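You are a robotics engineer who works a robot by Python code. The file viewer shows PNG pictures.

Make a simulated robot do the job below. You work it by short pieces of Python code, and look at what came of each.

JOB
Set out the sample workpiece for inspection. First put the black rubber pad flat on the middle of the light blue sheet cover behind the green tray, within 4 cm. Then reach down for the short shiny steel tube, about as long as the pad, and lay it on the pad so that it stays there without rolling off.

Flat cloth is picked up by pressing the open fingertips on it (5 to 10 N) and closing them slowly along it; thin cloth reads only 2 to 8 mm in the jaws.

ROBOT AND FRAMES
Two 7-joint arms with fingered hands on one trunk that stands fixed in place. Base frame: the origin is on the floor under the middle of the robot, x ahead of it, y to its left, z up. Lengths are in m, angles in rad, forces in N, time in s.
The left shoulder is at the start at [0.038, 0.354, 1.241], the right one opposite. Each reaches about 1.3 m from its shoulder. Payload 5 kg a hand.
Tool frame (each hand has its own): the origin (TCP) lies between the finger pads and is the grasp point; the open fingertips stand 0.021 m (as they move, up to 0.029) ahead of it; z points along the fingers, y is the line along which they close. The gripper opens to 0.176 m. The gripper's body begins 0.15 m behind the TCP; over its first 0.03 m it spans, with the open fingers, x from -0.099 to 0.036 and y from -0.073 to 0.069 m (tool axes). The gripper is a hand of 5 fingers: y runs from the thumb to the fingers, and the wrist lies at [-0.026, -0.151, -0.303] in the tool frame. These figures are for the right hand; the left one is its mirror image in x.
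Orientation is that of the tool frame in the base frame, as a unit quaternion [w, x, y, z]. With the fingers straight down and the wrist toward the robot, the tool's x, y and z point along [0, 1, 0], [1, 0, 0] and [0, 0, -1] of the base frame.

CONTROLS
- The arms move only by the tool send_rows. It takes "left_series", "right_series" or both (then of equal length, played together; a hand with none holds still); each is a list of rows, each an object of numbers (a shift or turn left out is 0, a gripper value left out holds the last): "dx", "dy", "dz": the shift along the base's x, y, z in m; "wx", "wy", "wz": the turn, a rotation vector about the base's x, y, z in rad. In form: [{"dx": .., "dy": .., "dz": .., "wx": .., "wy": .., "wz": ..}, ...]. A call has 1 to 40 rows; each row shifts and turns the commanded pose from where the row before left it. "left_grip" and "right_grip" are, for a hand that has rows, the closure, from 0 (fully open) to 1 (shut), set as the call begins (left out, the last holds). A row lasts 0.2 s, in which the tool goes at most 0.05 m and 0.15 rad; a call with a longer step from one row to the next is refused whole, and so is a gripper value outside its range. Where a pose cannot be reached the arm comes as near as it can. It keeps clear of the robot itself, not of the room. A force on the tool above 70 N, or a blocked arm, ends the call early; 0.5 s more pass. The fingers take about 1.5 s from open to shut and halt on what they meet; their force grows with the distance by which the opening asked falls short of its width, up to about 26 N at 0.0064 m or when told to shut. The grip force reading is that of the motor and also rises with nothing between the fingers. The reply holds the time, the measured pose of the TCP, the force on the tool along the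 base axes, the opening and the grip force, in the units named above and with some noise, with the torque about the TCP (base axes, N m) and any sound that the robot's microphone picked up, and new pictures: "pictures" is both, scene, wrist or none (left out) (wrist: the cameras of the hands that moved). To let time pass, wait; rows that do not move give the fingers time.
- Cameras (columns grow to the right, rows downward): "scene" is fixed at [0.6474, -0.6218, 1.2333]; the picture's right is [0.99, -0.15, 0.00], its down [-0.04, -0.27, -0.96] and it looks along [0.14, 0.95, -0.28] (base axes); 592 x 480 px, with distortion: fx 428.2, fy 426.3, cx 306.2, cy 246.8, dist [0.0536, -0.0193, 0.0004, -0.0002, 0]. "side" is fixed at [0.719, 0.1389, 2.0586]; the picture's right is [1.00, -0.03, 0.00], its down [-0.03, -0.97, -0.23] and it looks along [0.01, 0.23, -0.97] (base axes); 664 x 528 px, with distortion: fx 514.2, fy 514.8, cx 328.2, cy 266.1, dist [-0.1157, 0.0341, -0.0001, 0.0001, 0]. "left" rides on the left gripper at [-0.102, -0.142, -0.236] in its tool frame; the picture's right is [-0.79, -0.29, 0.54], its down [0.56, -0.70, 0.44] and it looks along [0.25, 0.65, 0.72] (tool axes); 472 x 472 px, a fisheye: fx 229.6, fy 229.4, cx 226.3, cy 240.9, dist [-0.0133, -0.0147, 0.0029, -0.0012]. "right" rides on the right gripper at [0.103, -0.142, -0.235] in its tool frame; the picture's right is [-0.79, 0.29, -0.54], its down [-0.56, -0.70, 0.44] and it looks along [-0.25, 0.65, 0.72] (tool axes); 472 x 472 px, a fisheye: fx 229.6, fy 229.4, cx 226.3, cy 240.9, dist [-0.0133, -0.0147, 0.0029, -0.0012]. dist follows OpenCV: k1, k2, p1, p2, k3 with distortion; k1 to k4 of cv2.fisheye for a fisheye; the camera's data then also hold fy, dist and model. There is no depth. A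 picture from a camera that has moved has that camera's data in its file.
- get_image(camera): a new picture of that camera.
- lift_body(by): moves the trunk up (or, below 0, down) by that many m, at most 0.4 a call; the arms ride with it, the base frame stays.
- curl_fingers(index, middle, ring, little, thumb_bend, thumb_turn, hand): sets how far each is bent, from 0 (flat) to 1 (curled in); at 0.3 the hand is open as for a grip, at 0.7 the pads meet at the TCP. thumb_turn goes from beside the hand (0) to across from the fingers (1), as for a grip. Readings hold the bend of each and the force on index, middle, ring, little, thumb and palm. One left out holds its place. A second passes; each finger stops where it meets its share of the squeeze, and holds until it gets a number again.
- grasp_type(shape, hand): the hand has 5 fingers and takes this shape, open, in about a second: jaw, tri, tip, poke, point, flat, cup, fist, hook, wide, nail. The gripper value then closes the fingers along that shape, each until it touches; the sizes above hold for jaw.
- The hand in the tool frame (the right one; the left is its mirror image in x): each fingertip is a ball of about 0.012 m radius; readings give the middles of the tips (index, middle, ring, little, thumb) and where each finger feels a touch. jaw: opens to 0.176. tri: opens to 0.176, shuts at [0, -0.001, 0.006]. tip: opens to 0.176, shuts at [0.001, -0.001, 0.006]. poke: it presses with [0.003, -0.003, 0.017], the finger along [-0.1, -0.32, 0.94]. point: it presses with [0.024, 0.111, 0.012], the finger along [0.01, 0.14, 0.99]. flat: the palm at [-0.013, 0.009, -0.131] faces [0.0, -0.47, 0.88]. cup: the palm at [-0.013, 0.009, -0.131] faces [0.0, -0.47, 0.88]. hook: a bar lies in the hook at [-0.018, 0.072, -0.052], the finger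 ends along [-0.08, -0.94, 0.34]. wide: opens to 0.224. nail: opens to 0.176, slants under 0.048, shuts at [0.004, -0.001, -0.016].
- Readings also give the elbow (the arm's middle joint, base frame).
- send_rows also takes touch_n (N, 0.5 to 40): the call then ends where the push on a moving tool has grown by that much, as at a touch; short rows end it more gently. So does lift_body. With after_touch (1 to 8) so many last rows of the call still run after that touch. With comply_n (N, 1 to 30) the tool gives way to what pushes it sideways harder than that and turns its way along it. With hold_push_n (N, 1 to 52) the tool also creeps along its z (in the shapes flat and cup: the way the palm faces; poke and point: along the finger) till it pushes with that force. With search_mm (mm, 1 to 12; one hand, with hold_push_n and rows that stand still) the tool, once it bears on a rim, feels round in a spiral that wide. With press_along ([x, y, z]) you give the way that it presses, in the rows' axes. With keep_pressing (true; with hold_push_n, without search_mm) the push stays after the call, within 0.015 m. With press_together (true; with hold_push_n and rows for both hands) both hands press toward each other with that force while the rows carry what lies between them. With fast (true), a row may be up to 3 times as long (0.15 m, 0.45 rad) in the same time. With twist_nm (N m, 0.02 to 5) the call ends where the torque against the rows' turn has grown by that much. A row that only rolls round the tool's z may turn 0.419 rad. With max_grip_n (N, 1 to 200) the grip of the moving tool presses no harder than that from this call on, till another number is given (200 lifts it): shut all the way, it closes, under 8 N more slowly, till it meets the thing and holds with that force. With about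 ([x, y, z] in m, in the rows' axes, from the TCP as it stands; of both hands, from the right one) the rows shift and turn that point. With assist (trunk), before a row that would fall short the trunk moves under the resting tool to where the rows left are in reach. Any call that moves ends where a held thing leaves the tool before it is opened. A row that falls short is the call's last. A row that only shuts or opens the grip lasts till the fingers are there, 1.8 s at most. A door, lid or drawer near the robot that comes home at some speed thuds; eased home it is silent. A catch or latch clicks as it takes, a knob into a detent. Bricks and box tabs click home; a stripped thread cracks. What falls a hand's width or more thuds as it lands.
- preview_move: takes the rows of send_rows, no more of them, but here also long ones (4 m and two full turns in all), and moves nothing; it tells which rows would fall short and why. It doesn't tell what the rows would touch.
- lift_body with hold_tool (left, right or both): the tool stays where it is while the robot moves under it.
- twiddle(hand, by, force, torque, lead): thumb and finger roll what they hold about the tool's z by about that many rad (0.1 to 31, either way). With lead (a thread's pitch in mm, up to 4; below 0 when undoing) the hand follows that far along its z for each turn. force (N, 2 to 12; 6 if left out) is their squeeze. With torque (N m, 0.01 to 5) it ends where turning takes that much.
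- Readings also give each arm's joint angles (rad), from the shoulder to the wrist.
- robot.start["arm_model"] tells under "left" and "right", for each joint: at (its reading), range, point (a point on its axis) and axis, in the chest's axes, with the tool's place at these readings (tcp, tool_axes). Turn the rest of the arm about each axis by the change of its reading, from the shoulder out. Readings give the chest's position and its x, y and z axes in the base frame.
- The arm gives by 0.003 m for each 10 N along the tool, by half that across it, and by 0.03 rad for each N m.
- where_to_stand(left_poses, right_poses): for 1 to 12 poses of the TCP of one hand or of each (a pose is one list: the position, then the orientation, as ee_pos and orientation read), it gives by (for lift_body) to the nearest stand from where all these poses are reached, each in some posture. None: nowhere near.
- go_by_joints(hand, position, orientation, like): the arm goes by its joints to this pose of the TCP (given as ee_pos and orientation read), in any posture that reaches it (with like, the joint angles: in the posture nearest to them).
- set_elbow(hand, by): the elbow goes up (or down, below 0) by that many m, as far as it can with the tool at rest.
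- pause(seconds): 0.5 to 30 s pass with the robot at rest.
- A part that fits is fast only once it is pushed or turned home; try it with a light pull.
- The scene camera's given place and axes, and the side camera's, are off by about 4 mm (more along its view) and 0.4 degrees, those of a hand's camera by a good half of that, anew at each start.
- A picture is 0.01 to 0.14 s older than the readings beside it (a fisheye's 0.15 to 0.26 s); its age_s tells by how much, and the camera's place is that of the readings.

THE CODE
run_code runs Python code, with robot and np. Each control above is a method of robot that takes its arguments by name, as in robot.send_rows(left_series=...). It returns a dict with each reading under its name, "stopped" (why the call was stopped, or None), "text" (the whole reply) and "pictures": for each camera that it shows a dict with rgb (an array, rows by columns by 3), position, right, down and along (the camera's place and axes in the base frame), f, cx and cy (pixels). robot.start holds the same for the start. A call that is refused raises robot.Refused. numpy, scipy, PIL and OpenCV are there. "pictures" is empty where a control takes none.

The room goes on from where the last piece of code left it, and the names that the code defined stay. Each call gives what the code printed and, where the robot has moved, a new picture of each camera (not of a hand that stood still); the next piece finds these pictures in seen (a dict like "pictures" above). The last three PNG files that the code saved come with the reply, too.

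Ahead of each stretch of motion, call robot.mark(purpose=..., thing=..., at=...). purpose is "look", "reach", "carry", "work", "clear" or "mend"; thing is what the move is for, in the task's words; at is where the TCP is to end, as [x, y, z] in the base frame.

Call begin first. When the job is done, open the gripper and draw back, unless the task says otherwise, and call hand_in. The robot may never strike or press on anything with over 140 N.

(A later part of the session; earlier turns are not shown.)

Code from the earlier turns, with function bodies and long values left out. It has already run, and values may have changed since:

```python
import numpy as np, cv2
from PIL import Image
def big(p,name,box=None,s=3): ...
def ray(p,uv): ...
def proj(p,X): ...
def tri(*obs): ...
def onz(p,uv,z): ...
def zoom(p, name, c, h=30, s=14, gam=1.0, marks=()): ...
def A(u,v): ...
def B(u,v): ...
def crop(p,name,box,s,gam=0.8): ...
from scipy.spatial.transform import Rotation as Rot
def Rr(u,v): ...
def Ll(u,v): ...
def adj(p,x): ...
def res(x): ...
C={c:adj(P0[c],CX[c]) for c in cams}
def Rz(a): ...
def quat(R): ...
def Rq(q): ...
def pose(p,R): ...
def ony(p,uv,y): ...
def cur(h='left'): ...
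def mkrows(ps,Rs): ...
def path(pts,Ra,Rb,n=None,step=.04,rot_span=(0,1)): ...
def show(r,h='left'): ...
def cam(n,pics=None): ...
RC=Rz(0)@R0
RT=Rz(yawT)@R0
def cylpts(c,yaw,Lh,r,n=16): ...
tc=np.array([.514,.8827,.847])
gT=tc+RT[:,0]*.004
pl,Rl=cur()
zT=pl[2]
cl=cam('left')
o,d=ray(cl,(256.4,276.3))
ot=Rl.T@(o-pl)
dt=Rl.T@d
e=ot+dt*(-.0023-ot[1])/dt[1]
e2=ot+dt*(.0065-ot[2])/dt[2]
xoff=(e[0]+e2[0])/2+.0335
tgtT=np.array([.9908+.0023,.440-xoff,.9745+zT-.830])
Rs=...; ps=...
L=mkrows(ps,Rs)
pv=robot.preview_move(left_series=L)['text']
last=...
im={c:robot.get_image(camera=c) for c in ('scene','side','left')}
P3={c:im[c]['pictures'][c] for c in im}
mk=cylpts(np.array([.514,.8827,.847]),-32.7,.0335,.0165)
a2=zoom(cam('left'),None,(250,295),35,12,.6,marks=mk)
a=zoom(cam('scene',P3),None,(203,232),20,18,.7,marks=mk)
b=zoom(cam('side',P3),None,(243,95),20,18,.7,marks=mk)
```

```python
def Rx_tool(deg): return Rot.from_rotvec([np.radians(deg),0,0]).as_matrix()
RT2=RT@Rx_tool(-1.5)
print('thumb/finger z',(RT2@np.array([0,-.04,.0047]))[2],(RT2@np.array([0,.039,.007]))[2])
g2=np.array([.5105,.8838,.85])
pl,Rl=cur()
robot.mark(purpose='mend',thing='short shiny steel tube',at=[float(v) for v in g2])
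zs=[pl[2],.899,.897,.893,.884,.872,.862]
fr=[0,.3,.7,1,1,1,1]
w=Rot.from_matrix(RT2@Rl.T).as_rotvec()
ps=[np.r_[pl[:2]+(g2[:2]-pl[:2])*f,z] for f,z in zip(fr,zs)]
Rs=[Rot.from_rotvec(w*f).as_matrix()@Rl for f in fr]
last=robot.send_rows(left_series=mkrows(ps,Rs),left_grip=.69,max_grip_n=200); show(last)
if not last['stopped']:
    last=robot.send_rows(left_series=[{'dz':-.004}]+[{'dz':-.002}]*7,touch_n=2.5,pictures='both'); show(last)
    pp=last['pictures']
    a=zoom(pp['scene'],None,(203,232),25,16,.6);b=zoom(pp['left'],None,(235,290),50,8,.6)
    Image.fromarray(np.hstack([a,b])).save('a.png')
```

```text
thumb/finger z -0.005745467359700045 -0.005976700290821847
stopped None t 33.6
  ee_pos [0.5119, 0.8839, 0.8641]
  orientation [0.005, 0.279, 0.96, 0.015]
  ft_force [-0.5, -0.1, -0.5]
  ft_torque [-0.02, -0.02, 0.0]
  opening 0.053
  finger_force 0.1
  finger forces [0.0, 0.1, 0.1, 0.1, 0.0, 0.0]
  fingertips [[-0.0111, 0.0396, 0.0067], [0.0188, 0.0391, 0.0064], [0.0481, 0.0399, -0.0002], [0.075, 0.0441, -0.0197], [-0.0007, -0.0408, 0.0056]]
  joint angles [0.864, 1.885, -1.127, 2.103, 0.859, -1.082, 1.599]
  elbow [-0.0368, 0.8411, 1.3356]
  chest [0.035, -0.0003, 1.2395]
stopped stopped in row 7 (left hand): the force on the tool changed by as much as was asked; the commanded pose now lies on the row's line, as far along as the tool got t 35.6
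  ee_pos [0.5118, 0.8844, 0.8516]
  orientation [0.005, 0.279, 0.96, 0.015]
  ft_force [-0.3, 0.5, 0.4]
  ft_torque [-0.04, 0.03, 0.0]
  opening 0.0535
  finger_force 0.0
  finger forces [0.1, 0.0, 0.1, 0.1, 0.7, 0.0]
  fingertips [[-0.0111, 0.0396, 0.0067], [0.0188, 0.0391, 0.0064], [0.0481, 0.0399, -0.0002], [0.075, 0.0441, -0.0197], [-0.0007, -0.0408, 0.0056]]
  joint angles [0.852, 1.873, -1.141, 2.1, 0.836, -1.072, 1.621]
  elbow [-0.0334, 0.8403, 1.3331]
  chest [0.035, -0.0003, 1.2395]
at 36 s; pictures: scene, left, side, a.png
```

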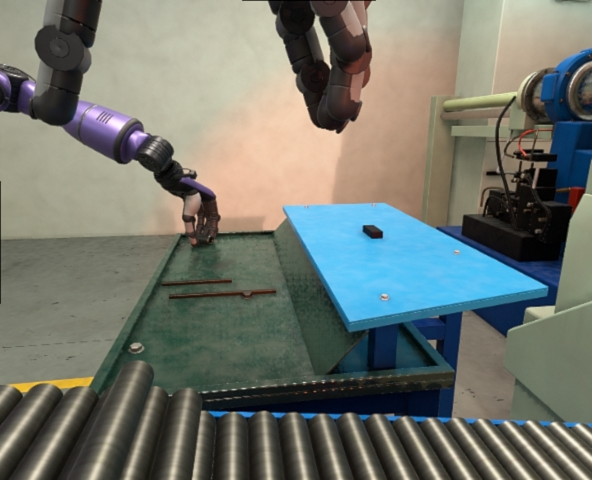

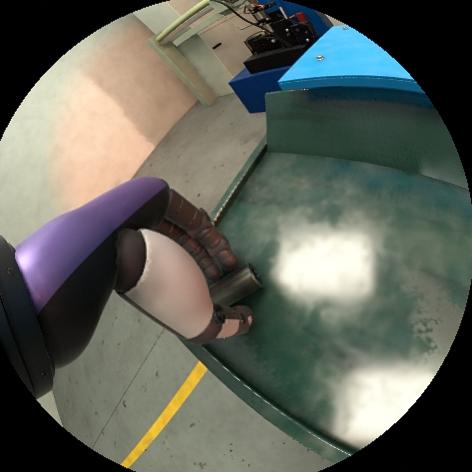

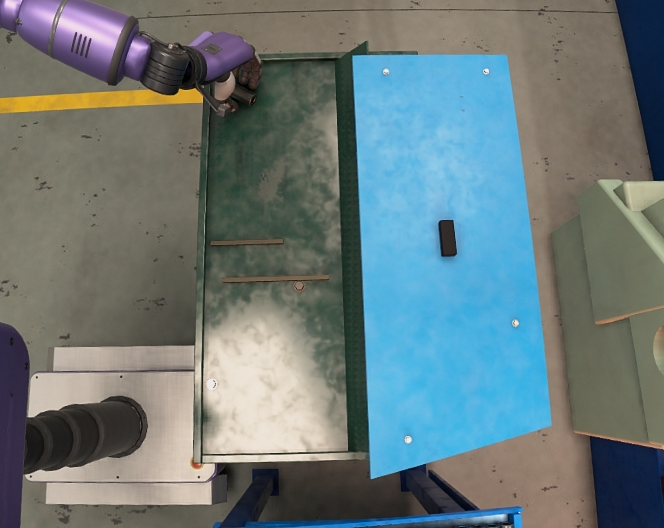

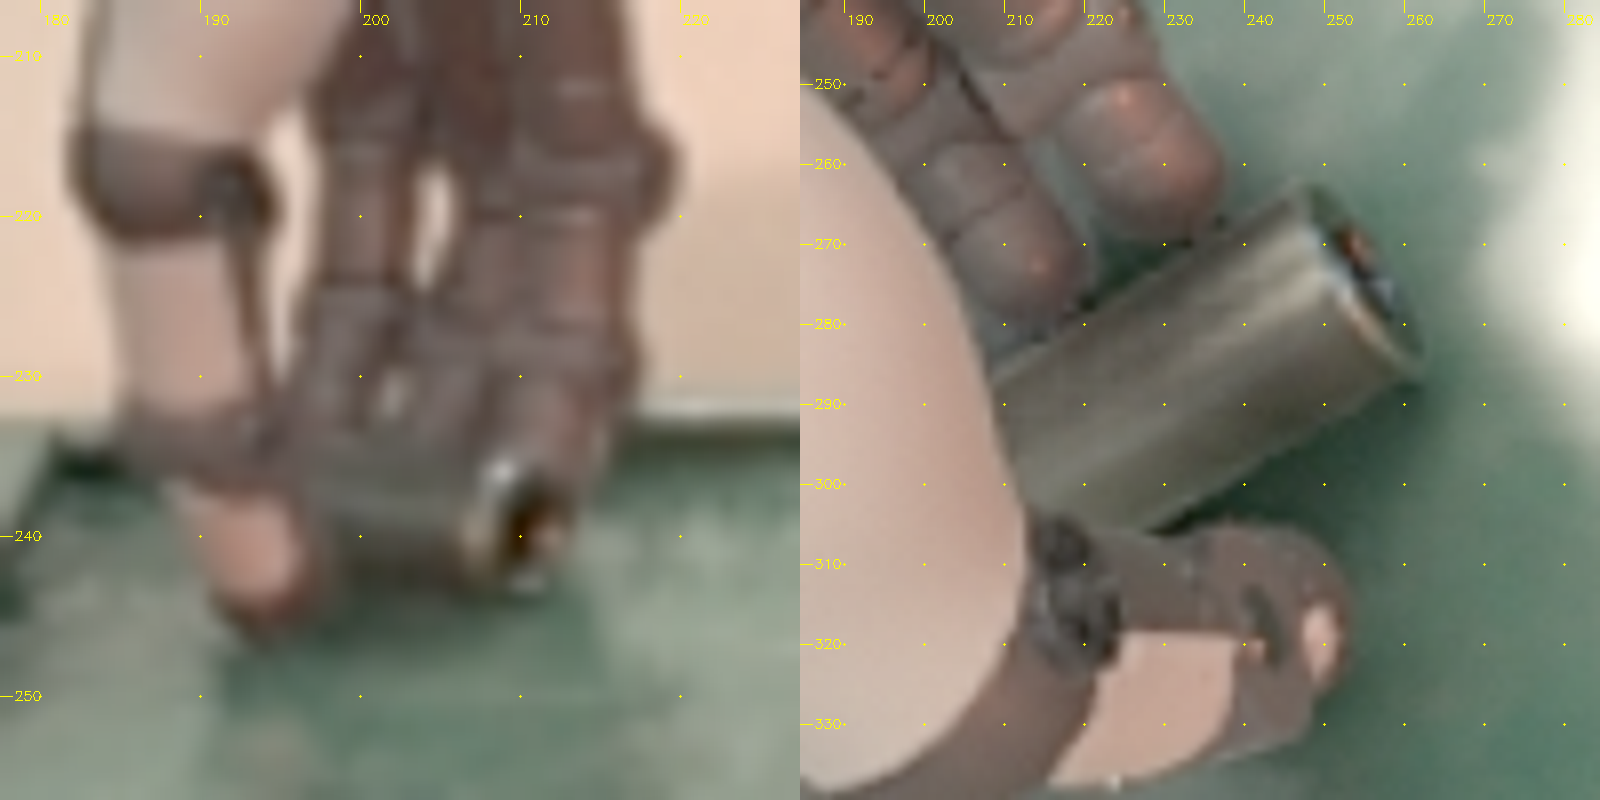

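```python
pl,Rl=cur()
ab=Rl@np.array([0,-.0408,.018]); w=Rl[:,0]*np.radians(2.1)/2
last=robot.send_rows(left_series=[dict(wx=float(w[0]),wy=float(w[1]),wz=float(w[2]))]*2,about=[float(v) for v in ab],touch_n=3); show(last)
last=robot.send_rows(left_series=[{}]*4,left_grip=1.0,pictures='wrist'); show(last)
G=last; 
b0=zoom(last['pictures']['left'],None,(235,290),50,8,.6)
if last['left_finger_force']>15:
    last=robot.send_rows(left_series=[{'dz':d} for d in (.002,.003,.004,.004,.002)]+[{}]*3,pictures='both'); show(last)
    pp=last['pictures']
    a=zoom(pp['scene'],None,(203,232),25,16,.6);b=zoom(pp['left'],None,(235,290),50,8,.6)
    Image.fromarray(np.hstack([b0,b])).save('a.png'); Image.fromarray(a).save('b.png')
```

```text
stopped None t 36.5
  ee_pos [0.511, 0.8843, 0.8496]
  orientation [-0.001, 0.279, 0.96, -0.002]
  ft_force [0.1, -0.5, 0.3]
  ft_torque [0.02, -0.05, 0.0]
  opening 0.0535
  finger_force 0.0
  finger forces [0.1, 0.0, 0.0, 0.0, 0.0, 0.0]
  fingertips [[-0.0111, 0.0396, 0.0067], [0.0188, 0.0391, 0.0064], [0.0481, 0.0399, -0.0002], [0.075, 0.0441, -0.0197], [-0.0007, -0.0408, 0.0056]]
  joint angles [0.853, 1.866, -1.127, 2.068, 0.901, -1.07, 1.567]
  elbow [-0.0331, 0.8399, 1.3309]
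  chest [0.0349, -0.0002, 1.2395]
stopped None t 38.4
  ee_pos [0.5111, 0.8843, 0.8495]
  orientation [-0.002, 0.279, 0.96, -0.002]
  ft_force [0.7, -0.6, -0.7]
  ft_torque [0.0, -0.05, -0.02]
  opening 0.0286
  finger_force 26.1
  finger forces [17.1, 7.9, 0.0, 0.1, 25.1, 0.0]
  fingertips [[-0.0106, 0.0269, 0.0078], [0.0197, 0.028, 0.0069], [0.0474, 0.0216, 0.0003], [0.0755, 0.0234, -0.0208], [0.0001, -0.0287, 0.0046]]
  joint angles [0.852, 1.866, -1.127, 2.07, 0.897, -1.068, 1.571]
  elbow [-0.0331, 0.8399, 1.3309]
  chest [0.035, -0.0002, 1.2395]
stopped None t 40.1
  ee_pos [0.5121, 0.8834, 0.8635]
  orientation [-0.001, 0.279, 0.96, -0.004]
  ft_force [-0.5, 0.0, -3.4]
  ft_torque [0.04, 0.01, -0.01]
  opening 0.0282
  finger_force 25.8
  finger forces [16.2, 7.5, 0.0, 0.0, 23.7, 0.0]
  fingertips [[-0.0106, 0.0269, 0.0078], [0.019, 0.0279, 0.0063], [0.0474, 0.0216, 0.0003], [0.0755, 0.0234, -0.0208], [0.0001, -0.0287, 0.0046]]
  joint angles [0.86, 1.88, -1.108, 2.075, 0.923, -1.082, 1.55]
  elbow [-0.0376, 0.8386, 1.3348]
  chest [0.0352, 0.0, 1.2395]
at 40 s; pictures: scene, left, side, a.png, b.png
```

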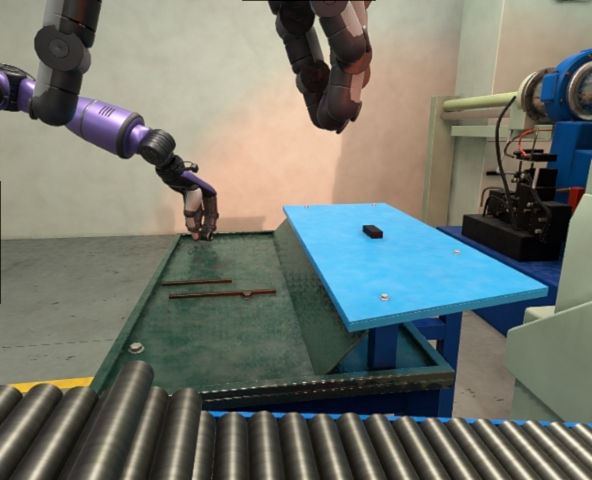

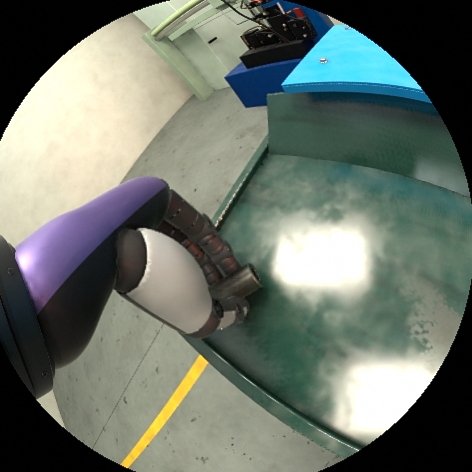

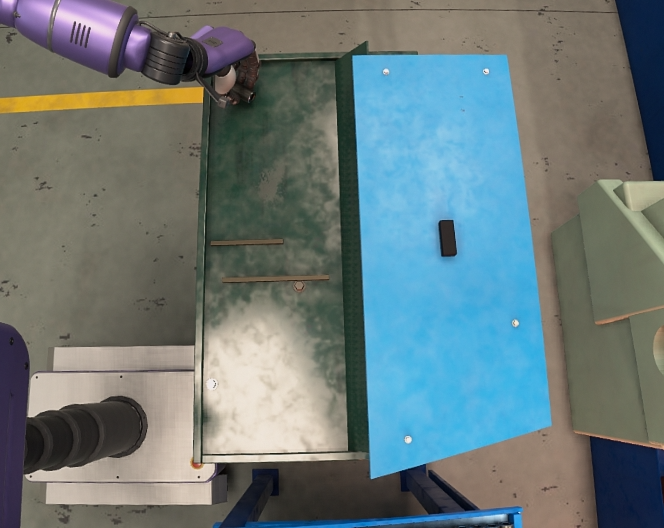

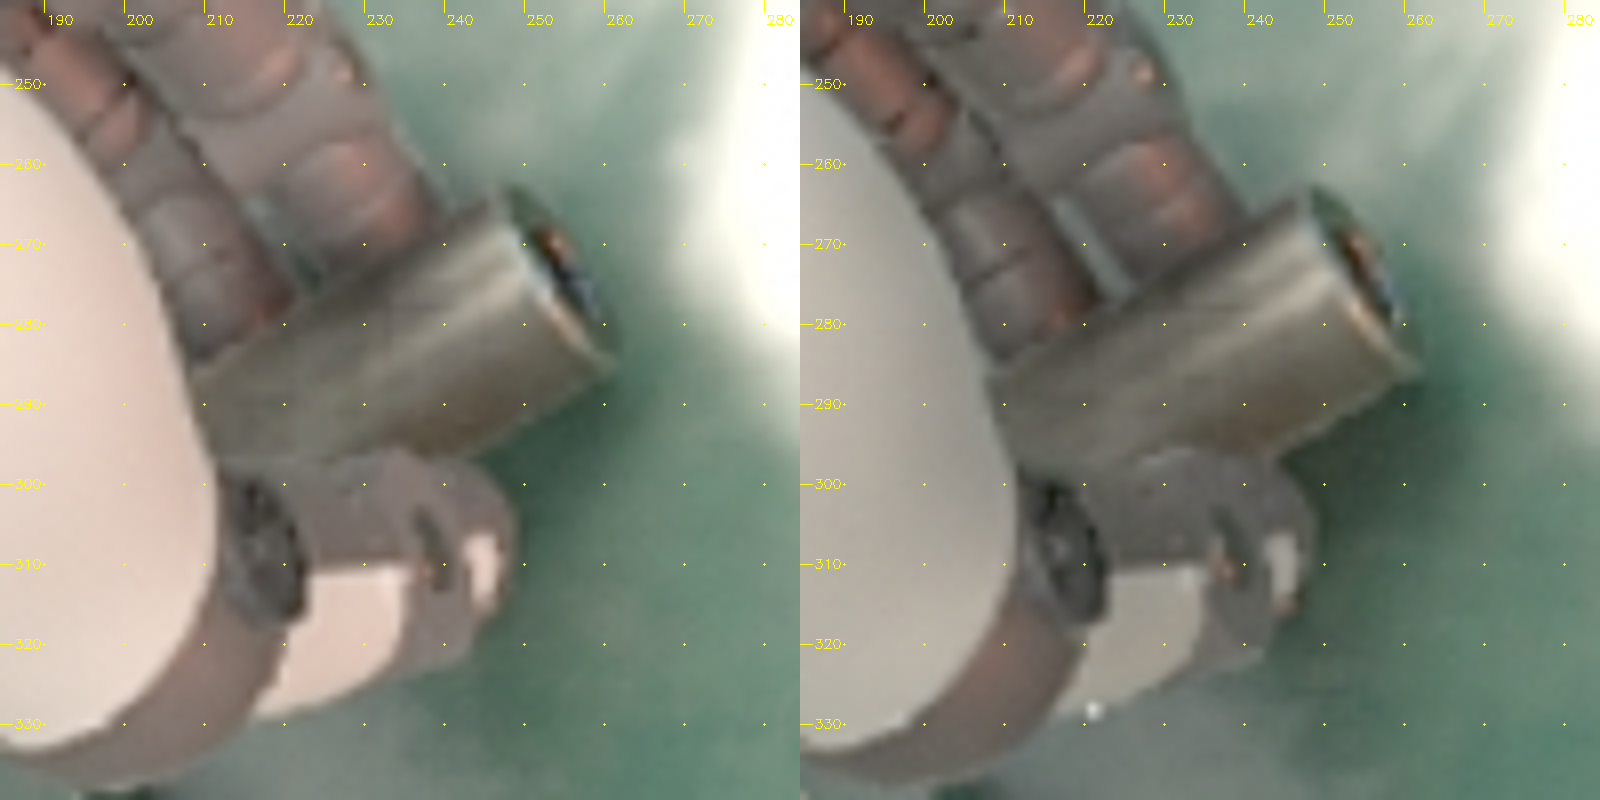

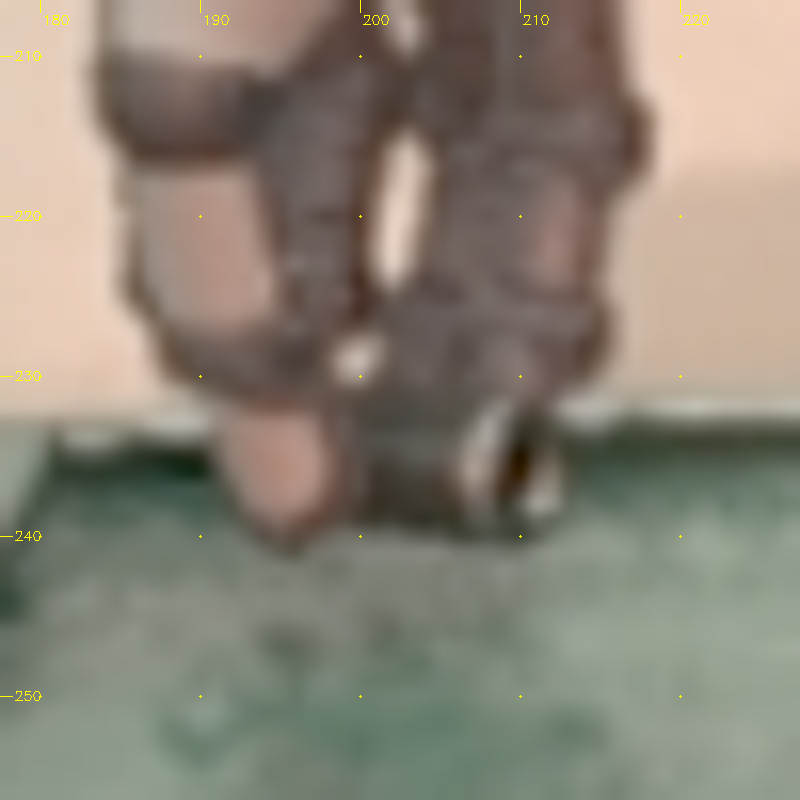

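```python
pl,Rl=cur(); zT=G['left_ee_pos'][2]
tgtT=np.array([.9908+.0006,.442,.9745+zT-.830]); print(tgtT)
ps,Rs=path([pl,pl+[0,0,.13],[.62,.77,1.08],[tgtT[0]-.01,tgtT[1]+.01,1.10],tgtT+[0,0,.018]],Rl,RC,step=.032,rot_span=(.12,.85))
L=mkrows(ps,Rs); pv=robot.preview_move(left_series=L)['text']; print(len(L),pv); print(ps.round(3))
if 'every row is in reach' in pv:
    robot.mark(purpose='carry',thing='short shiny steel tube',at=[float(v) for v in tgtT])
    last=robot.send_rows(left_series=L,pictures='both'); show(last)
    pp=last['pictures']
    a=zoom(pp['scene'],None,(373,220),25,16,.6);b=zoom(pp['left'],None,(235,290),50,8,.6)
    Image.fromarray(np.hstack([a,b])).save('a.png'); zoom(pp['side'],'b.png',(448,232),30,13,.6)
```

```text
[0.9914 0.442  0.994 ]
27 every row is in reach
left fingertips at the last pose, as now bent (base frame): [[1.017, 0.431, 1.005], [1.018, 0.461, 1.006], [1.011, 0.49, 1.013], [1.014, 0.517, 1.034], [0.962, 0.442, 1.008]]
[[0.512 0.883 0.864]
 [0.512 0.883 0.874]
 [0.513 0.882 0.895]
 [0.517 0.878 0.926]
 [0.525 0.87  0.955]
 [0.538 0.857 0.981]
 [0.554 0.841 1.003]
 [0.573 0.822 1.02 ]
 [0.594 0.803 1.033]
 [0.616 0.782 1.043]
 [0.638 0.761 1.051]
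 [0.66  0.74  1.058]
 [0.683 0.719 1.063]
 [0.706 0.698 1.068]
 [0.729 0.677 1.072]
 [0.752 0.656 1.076]
 [0.776 0.635 1.079]
 [0.799 0.614 1.081]
 [0.823 0.593 1.082]
 [0.846 0.572 1.082]
 [0.87  0.551 1.081]
 [0.893 0.53  1.079]
 [0.917 0.509 1.075]
 [0.94  0.489 1.068]
 [0.962 0.469 1.057]
 [0.981 0.452 1.04 ]
 [0.989 0.444 1.022]
 [0.991 0.442 1.012]]
stopped None t 46.6
  ee_pos [0.9899, 0.4422, 1.0121]
  orientation [0.003, 0.709, 0.705, 0.001]
  ft_force [0.2, 0.0, -3.2]
  ft_torque [0.04, -0.01, -0.04]
  opening 0.0277
  finger_force 26.0
  finger forces [15.3, 7.1, 0.1, 0.0, 22.3, 0.1]
  fingertips [[-0.0106, 0.0269, 0.0078], [0.019, 0.0279, 0.0063], [0.0474, 0.0216, 0.0003], [0.0755, 0.0234, -0.0208], [0.0001, -0.0287, 0.0046]]
  joint angles [1.33, 0.667, -0.824, 1.356, 0.876, -1.433, 0.449]
  elbow [0.4372, 0.6397, 1.1372]
  chest [0.0372, 0.0013, 1.2382]
Traceback (most recent call last):
  File "code22", line 11, in <module>
    Image.fromarray(np.hstack([a,b])).save('a.png'); zoom(pp['side'],'b.png',(448,232),30,13,.6)
                                                          ~~^^^^^^^^
KeyError: 'side'
at 47 s; pictures: scene, left, side, a.png
```

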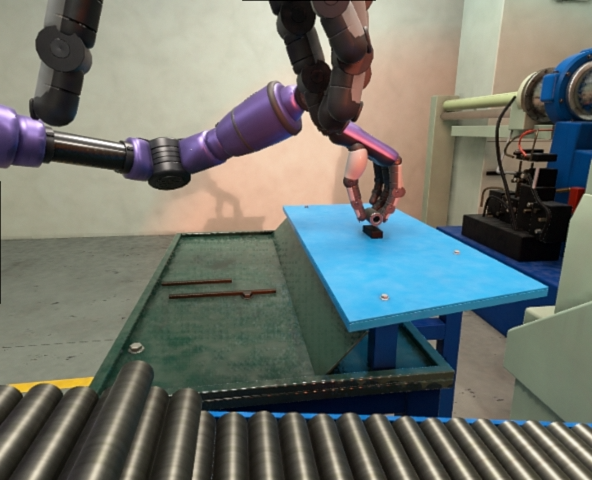

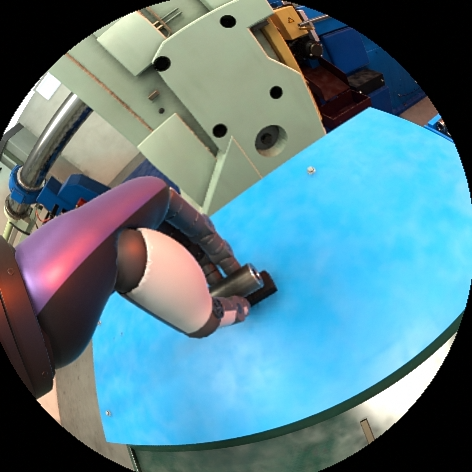

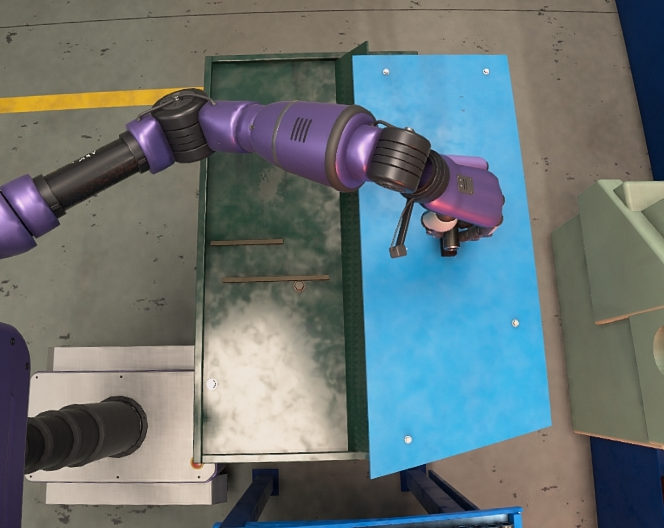

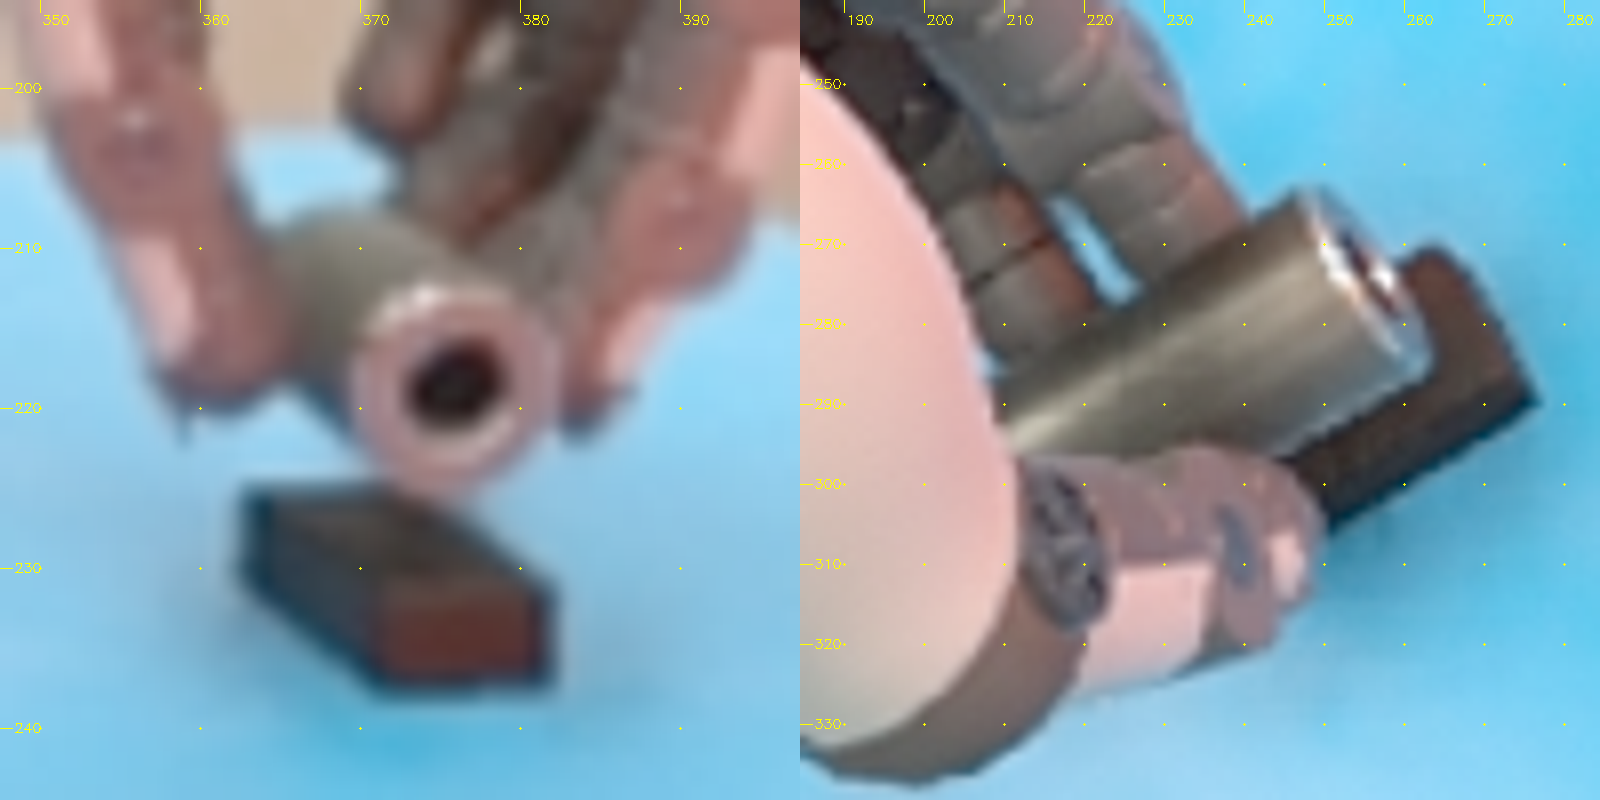

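```python
mk=cylpts(np.array([.9905,.440,1.0115]),90,.0335,.0165)
a=zoom(cam('scene'),None,(373,220),25,16,.6,marks=mk);b=zoom(cam('side'),None,(448,238),25,16,.6,marks=mk)
Image.fromarray(np.hstack([a,b])).save('a.png')
print(ony(C['scene'],(375.9,218.5),.4065))
```

```text
[0.9884 0.4065 1.0095]
at 47 s; pictures: a.png
```

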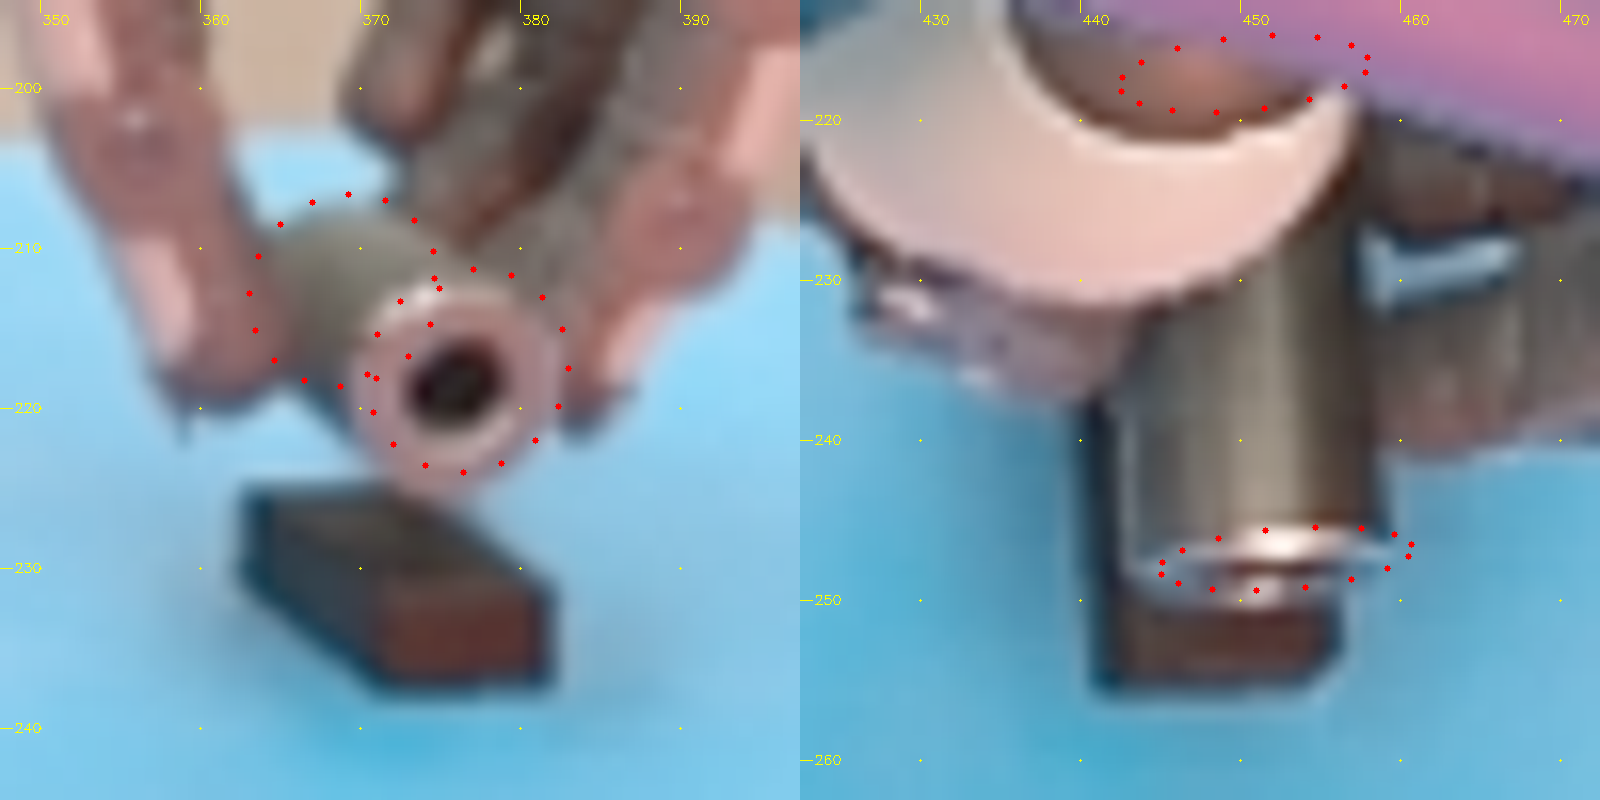

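```python
last=robot.send_rows(left_series=[{'dx':.001,'dz':-.005},{'dx':.0008,'dz':-.005},{'dz':-.003}]+[{'dz':-.0012}]*10,touch_n=3,pictures='both'); show(last)
mk=cylpts(np.array([.9905,.440,.9935]),90,.0335,.0165)
sdp=robot.get_image(camera='side')['pictures']
a=zoom(cam('scene',last['pictures']),None,(373,220),25,16,.6,marks=mk);b=zoom(cam('side',sdp),None,(448,238),25,16,.6,marks=mk)
Image.fromarray(np.hstack([a,b])).save('a.png')
zoom(last['pictures']['left'],'b.png',(235,290),50,8,.6);
```

```text
stopped stopped in row 6 (left hand): the force on the tool changed by as much as was asked; the commanded pose now lies on the row's line, as far along as the tool got t 48.4
  ee_pos [0.9913, 0.4421, 0.9984]
  orientation [0.002, 0.708, 0.706, 0.001]
  ft_force [0.4, -0.1, -2.2]
  ft_torque [-0.06, -0.05, 0.01]
  opening 0.0278
  finger_force 26.1
  finger forces [15.5, 8.2, 0.0, 0.0, 22.6, 0.0]
  fingertips [[-0.0106, 0.0269, 0.0078], [0.0185, 0.0272, 0.0068], [0.0474, 0.0216, 0.0003], [0.0755, 0.0234, -0.0208], [0.0001, -0.0287, 0.0046]]
  joint angles [1.319, 0.67, -0.84, 1.353, 0.878, -1.412, 0.454]
  elbow [0.4347, 0.6425, 1.1322]
  chest [0.0364, 0.0006, 1.2388]
at 48 s; pictures: scene, left, side, a.png, b.png
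```

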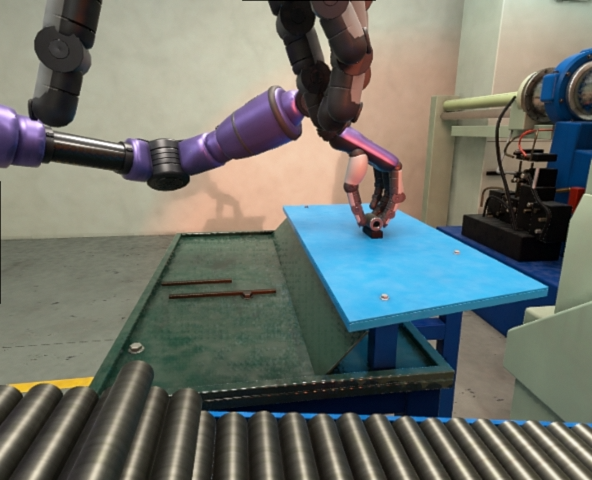

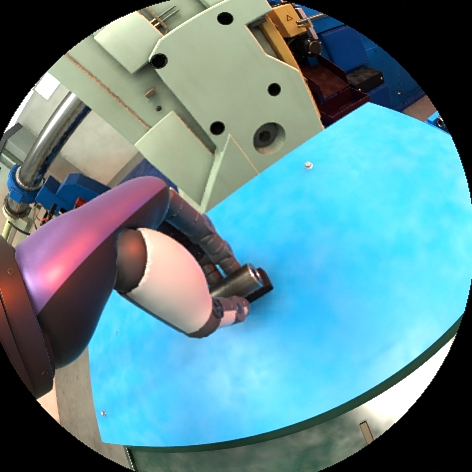

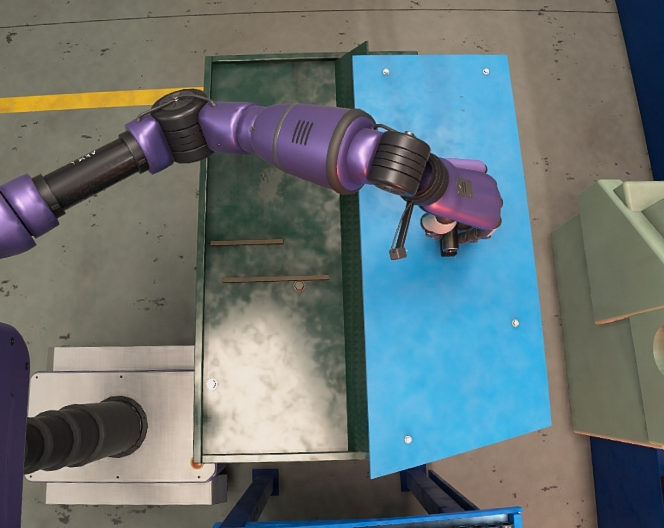

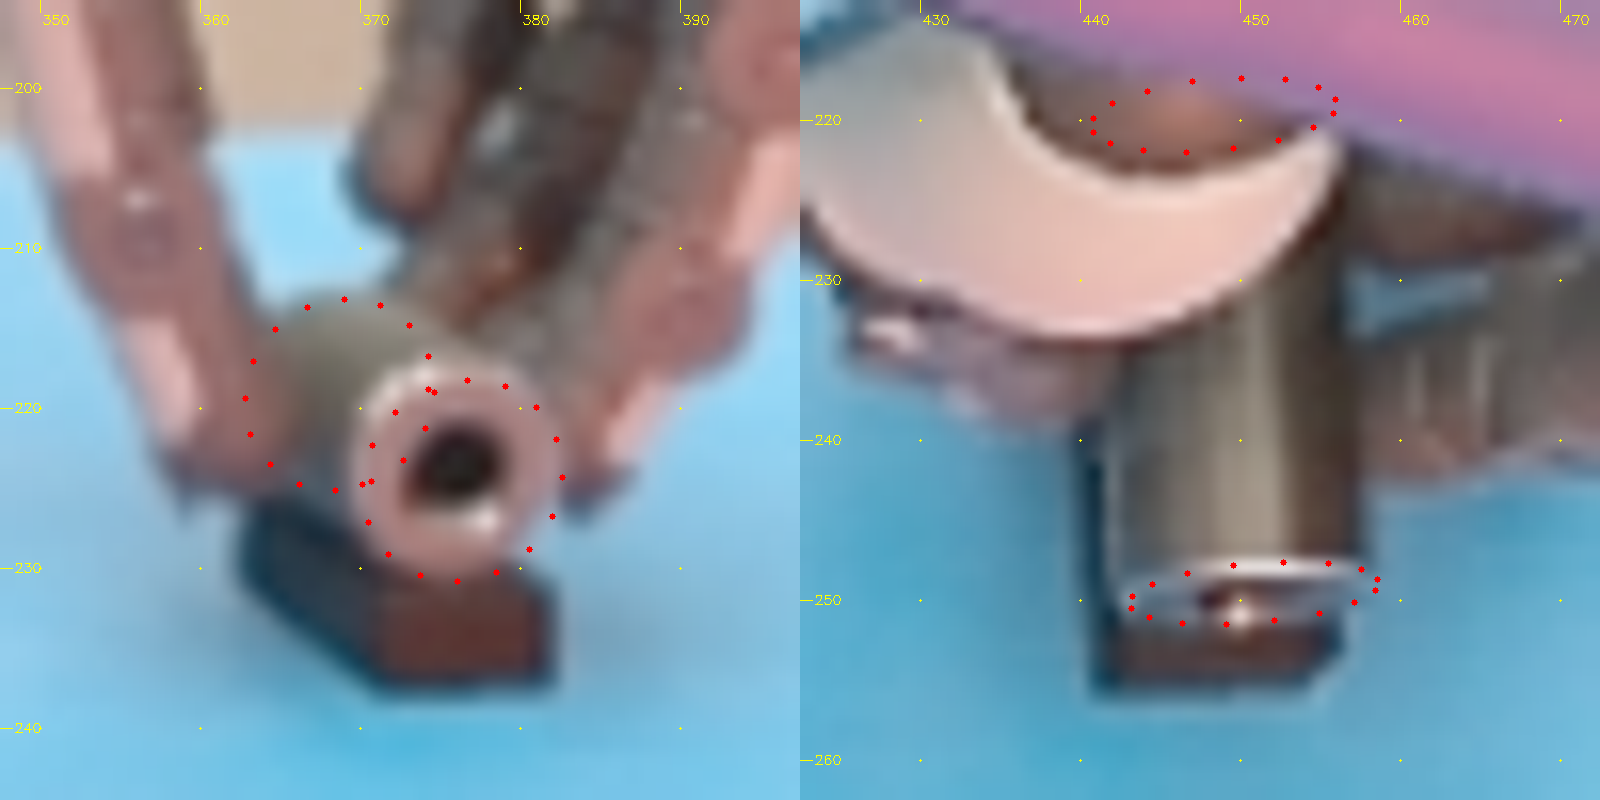

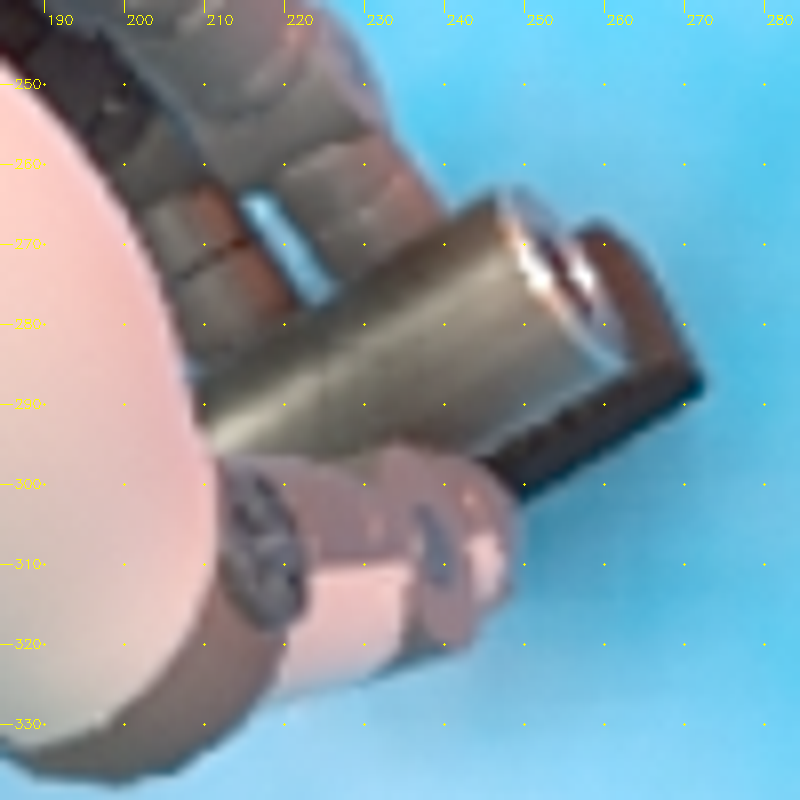

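```python
last=robot.send_rows(left_series=[{'dz':-.0004},{'dz':-.0004},{},{},{}]); show(last)
if last['left_ft_force'][2]>-1.0:
    last=robot.send_rows(left_series=[{}]*3,max_grip_n=7); show(last)
    last=robot.send_rows(left_series=[{}]*3,max_grip_n=1.5,pictures='both'); show(last)
    sdp=robot.get_image(camera='side')['pictures']
    a=zoom(cam('scene',last['pictures']),None,(373,220),25,16,.6,marks=mk);b=zoom(cam('side',sdp),None,(448,238),25,16,.6,marks=mk)
    Image.fromarray(np.hstack([a,b])).save('a.png')
    zoom(last['pictures']['left'],'b.png',(235,290),50,8,.6);
```

```text
stopped None t 49.5
  ee_pos [0.9918, 0.4421, 0.9984]
  orientation [0.002, 0.708, 0.706, 0.0]
  ft_force [-1.1, -1.1, -2.7]
  ft_torque [0.0, 0.05, -0.02]
  opening 0.0278
  finger_force 26.0
  finger forces [15.0, 8.0, 0.0, 0.0, 23.1, 0.0]
  fingertips [[-0.011, 0.0263, 0.007], [0.0185, 0.0272, 0.0068], [0.0474, 0.0216, 0.0003], [0.0755, 0.0234, -0.0208], [0.0001, -0.0287, 0.0046]]
  joint angles [1.319, 0.668, -0.84, 1.349, 0.878, -1.412, 0.452]
  elbow [0.4336, 0.6422, 1.1296]
  chest [0.0364, 0.0005, 1.2388]
at 50 s; pictures: scene, side
```

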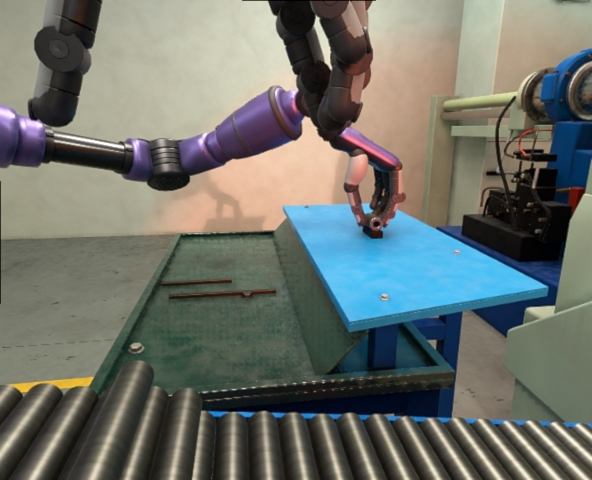

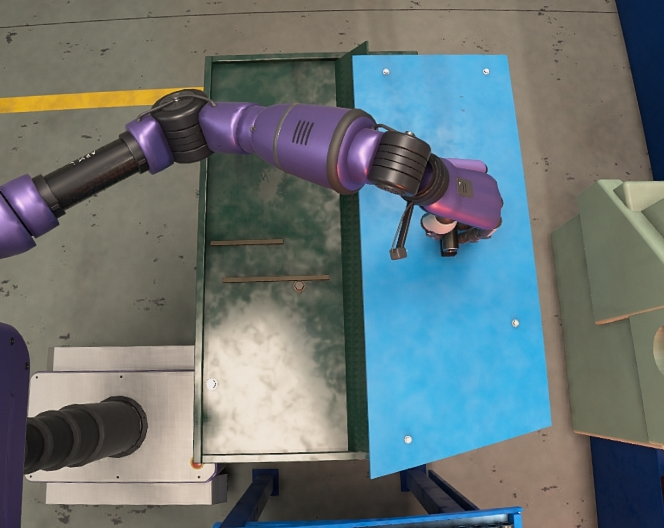

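```python
last=robot.send_rows(left_series=[{'dz':-.0006}]*3+[{}]*3,pictures='both'); show(last)
a=zoom(cam('scene',last['pictures']),None,(373,220),25,16,.6,marks=mk);b=zoom(last['pictures']['left'],None,(235,290),50,8,.6)
Image.fromarray(np.hstack([a,b])).save('a.png')
```

```text
stopped None t 51.1
  ee_pos [0.9919, 0.4411, 0.9973]
  orientation [0.002, 0.708, 0.706, 0.0]
  ft_force [-1.6, -0.7, 3.0]
  ft_torque [-0.01, 0.04, -0.02]
  opening 0.0279
  finger_force 25.5
  finger forces [15.2, 8.1, 0.0, 0.0, 24.6, 0.0]
  fingertips [[-0.011, 0.0263, 0.007], [0.0184, 0.027, 0.0059], [0.0474, 0.0216, 0.0003], [0.0755, 0.0234, -0.0208], [0.0001, -0.0287, 0.0046]]
  joint angles [1.319, 0.668, -0.84, 1.347, 0.878, -1.41, 0.45]
  elbow [0.4336, 0.6422, 1.1296]
  chest [0.0361, 0.0004, 1.2388]
at 51 s; pictures: scene, side, a.png
```

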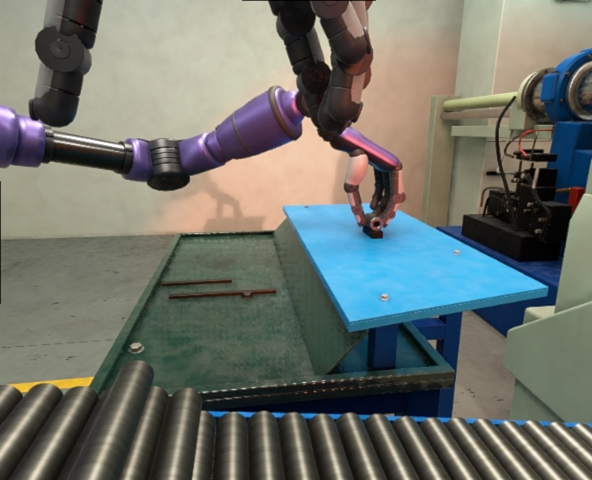

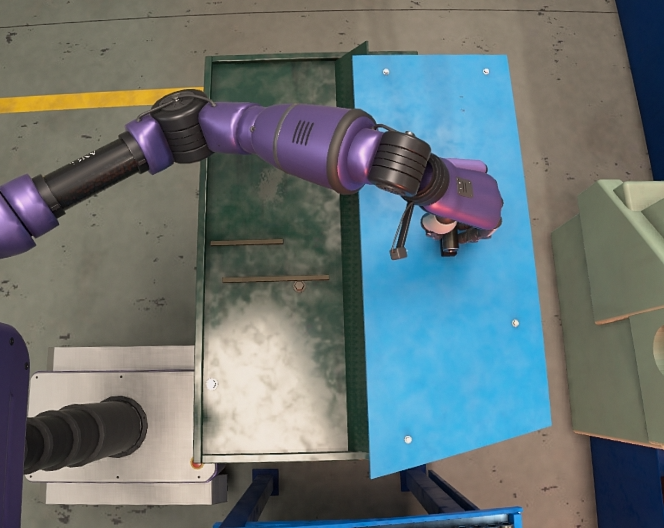

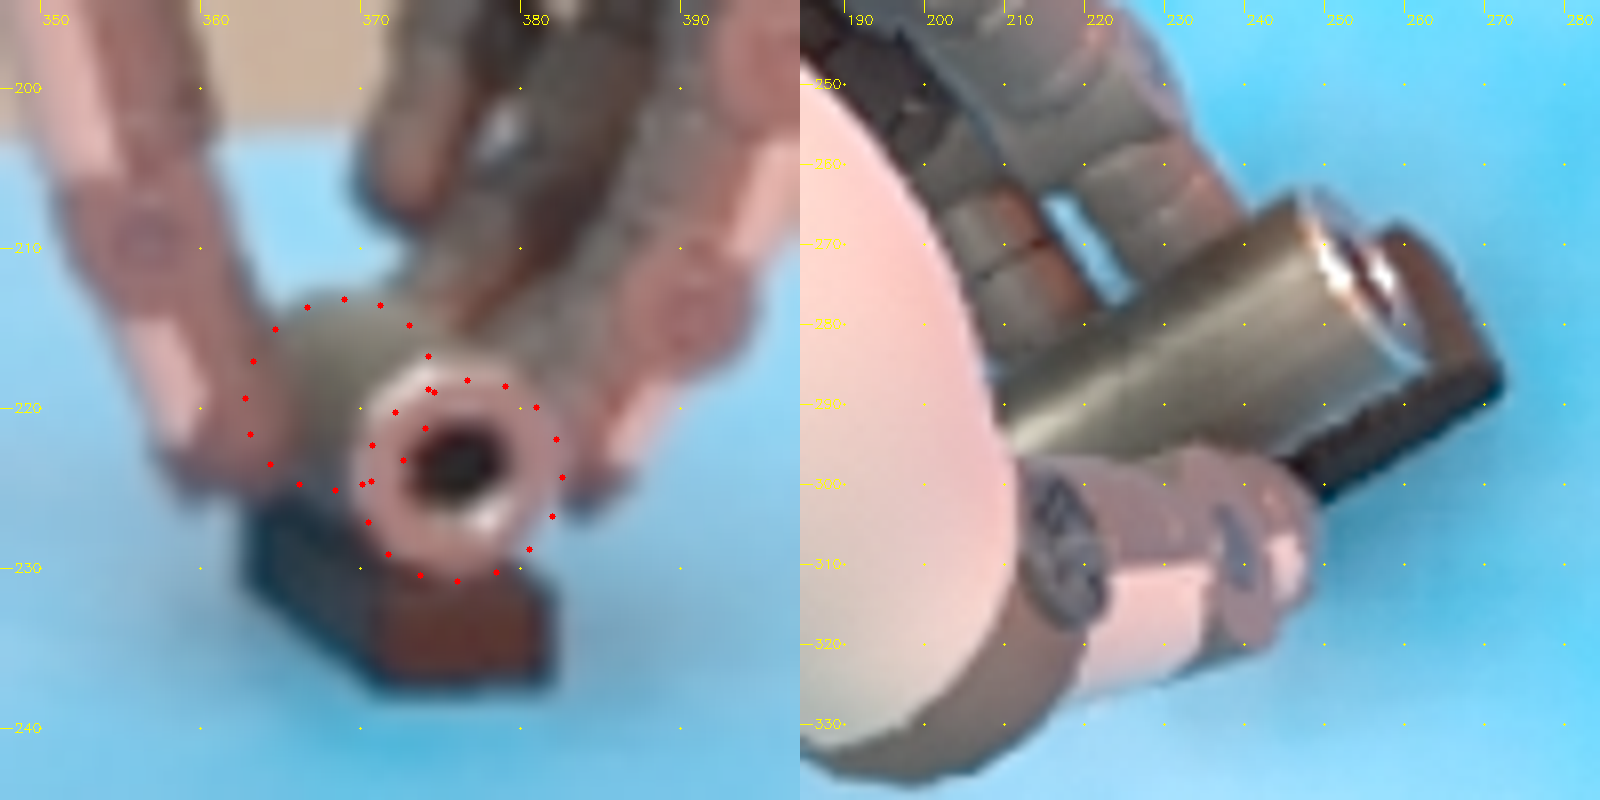

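```python
robot.mark(purpose='clear',thing='short shiny steel tube',at=[float(v) for v in last['left_ee_pos']])
last=robot.send_rows(left_series=[{}]*2,max_grip_n=7); show(last)
last=robot.send_rows(left_series=[{}]*3,max_grip_n=1.5,pictures='both'); show(last)
sdp=robot.get_image(camera='side')['pictures']
a=zoom(cam('scene',last['pictures']),None,(373,220),25,16,.6,marks=mk);b=zoom(cam('side',sdp),None,(448,238),25,16,.6,marks=mk)
Image.fromarray(np.hstack([a,b])).save('a.png')
zoom(last['pictures']['left'],'b.png',(235,290),50,8,.6);
```

```text
stopped None t 52.0
  ee_pos [0.9923, 0.4412, 0.997]
  orientation [0.002, 0.708, 0.706, 0.001]
  ft_force [0.7, -0.7, 1.9]
  ft_torque [-0.02, -0.06, 0.02]
  opening 0.0273
  finger_force 8.2
  finger forces [7.2, 2.9, 0.0, 0.0, 9.2, 0.0]
  fingertips [[-0.0111, 0.0251, 0.0067], [0.0185, 0.0274, 0.0067], [0.0474, 0.0216, 0.0003], [0.0755, 0.0234, -0.0208], [0.0003, -0.0309, 0.0056]]
  joint angles [1.319, 0.668, -0.84, 1.347, 0.876, -1.41, 0.452]
  elbow [0.4336, 0.6422, 1.1296]
  chest [0.0363, 0.0004, 1.2388]
stopped None t 53.0
  ee_pos [0.992, 0.4429, 0.9961]
  orientation [0.002, 0.708, 0.706, 0.0]
  ft_force [-0.2, -0.4, -0.1]
  ft_torque [0.01, 0.01, -0.01]
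  opening 0.0282
  finger_force 1.7
  finger forces [2.9, 1.1, 0.1, 0.0, 3.6, 0.0]
  fingertips [[-0.0091, 0.026, 0.007], [0.0185, 0.0274, 0.0067], [0.0474, 0.0216, 0.0003], [0.0755, 0.0234, -0.0208], [0.0006, -0.0314, 0.0048]]
  joint angles [1.318, 0.668, -0.84, 1.347, 0.876, -1.41, 0.45]
  elbow [0.4336, 0.6422, 1.1296]
  chest [0.0364, 0.0005, 1.2388]
at 53 s; pictures: scene, side, a.png, b.png
```

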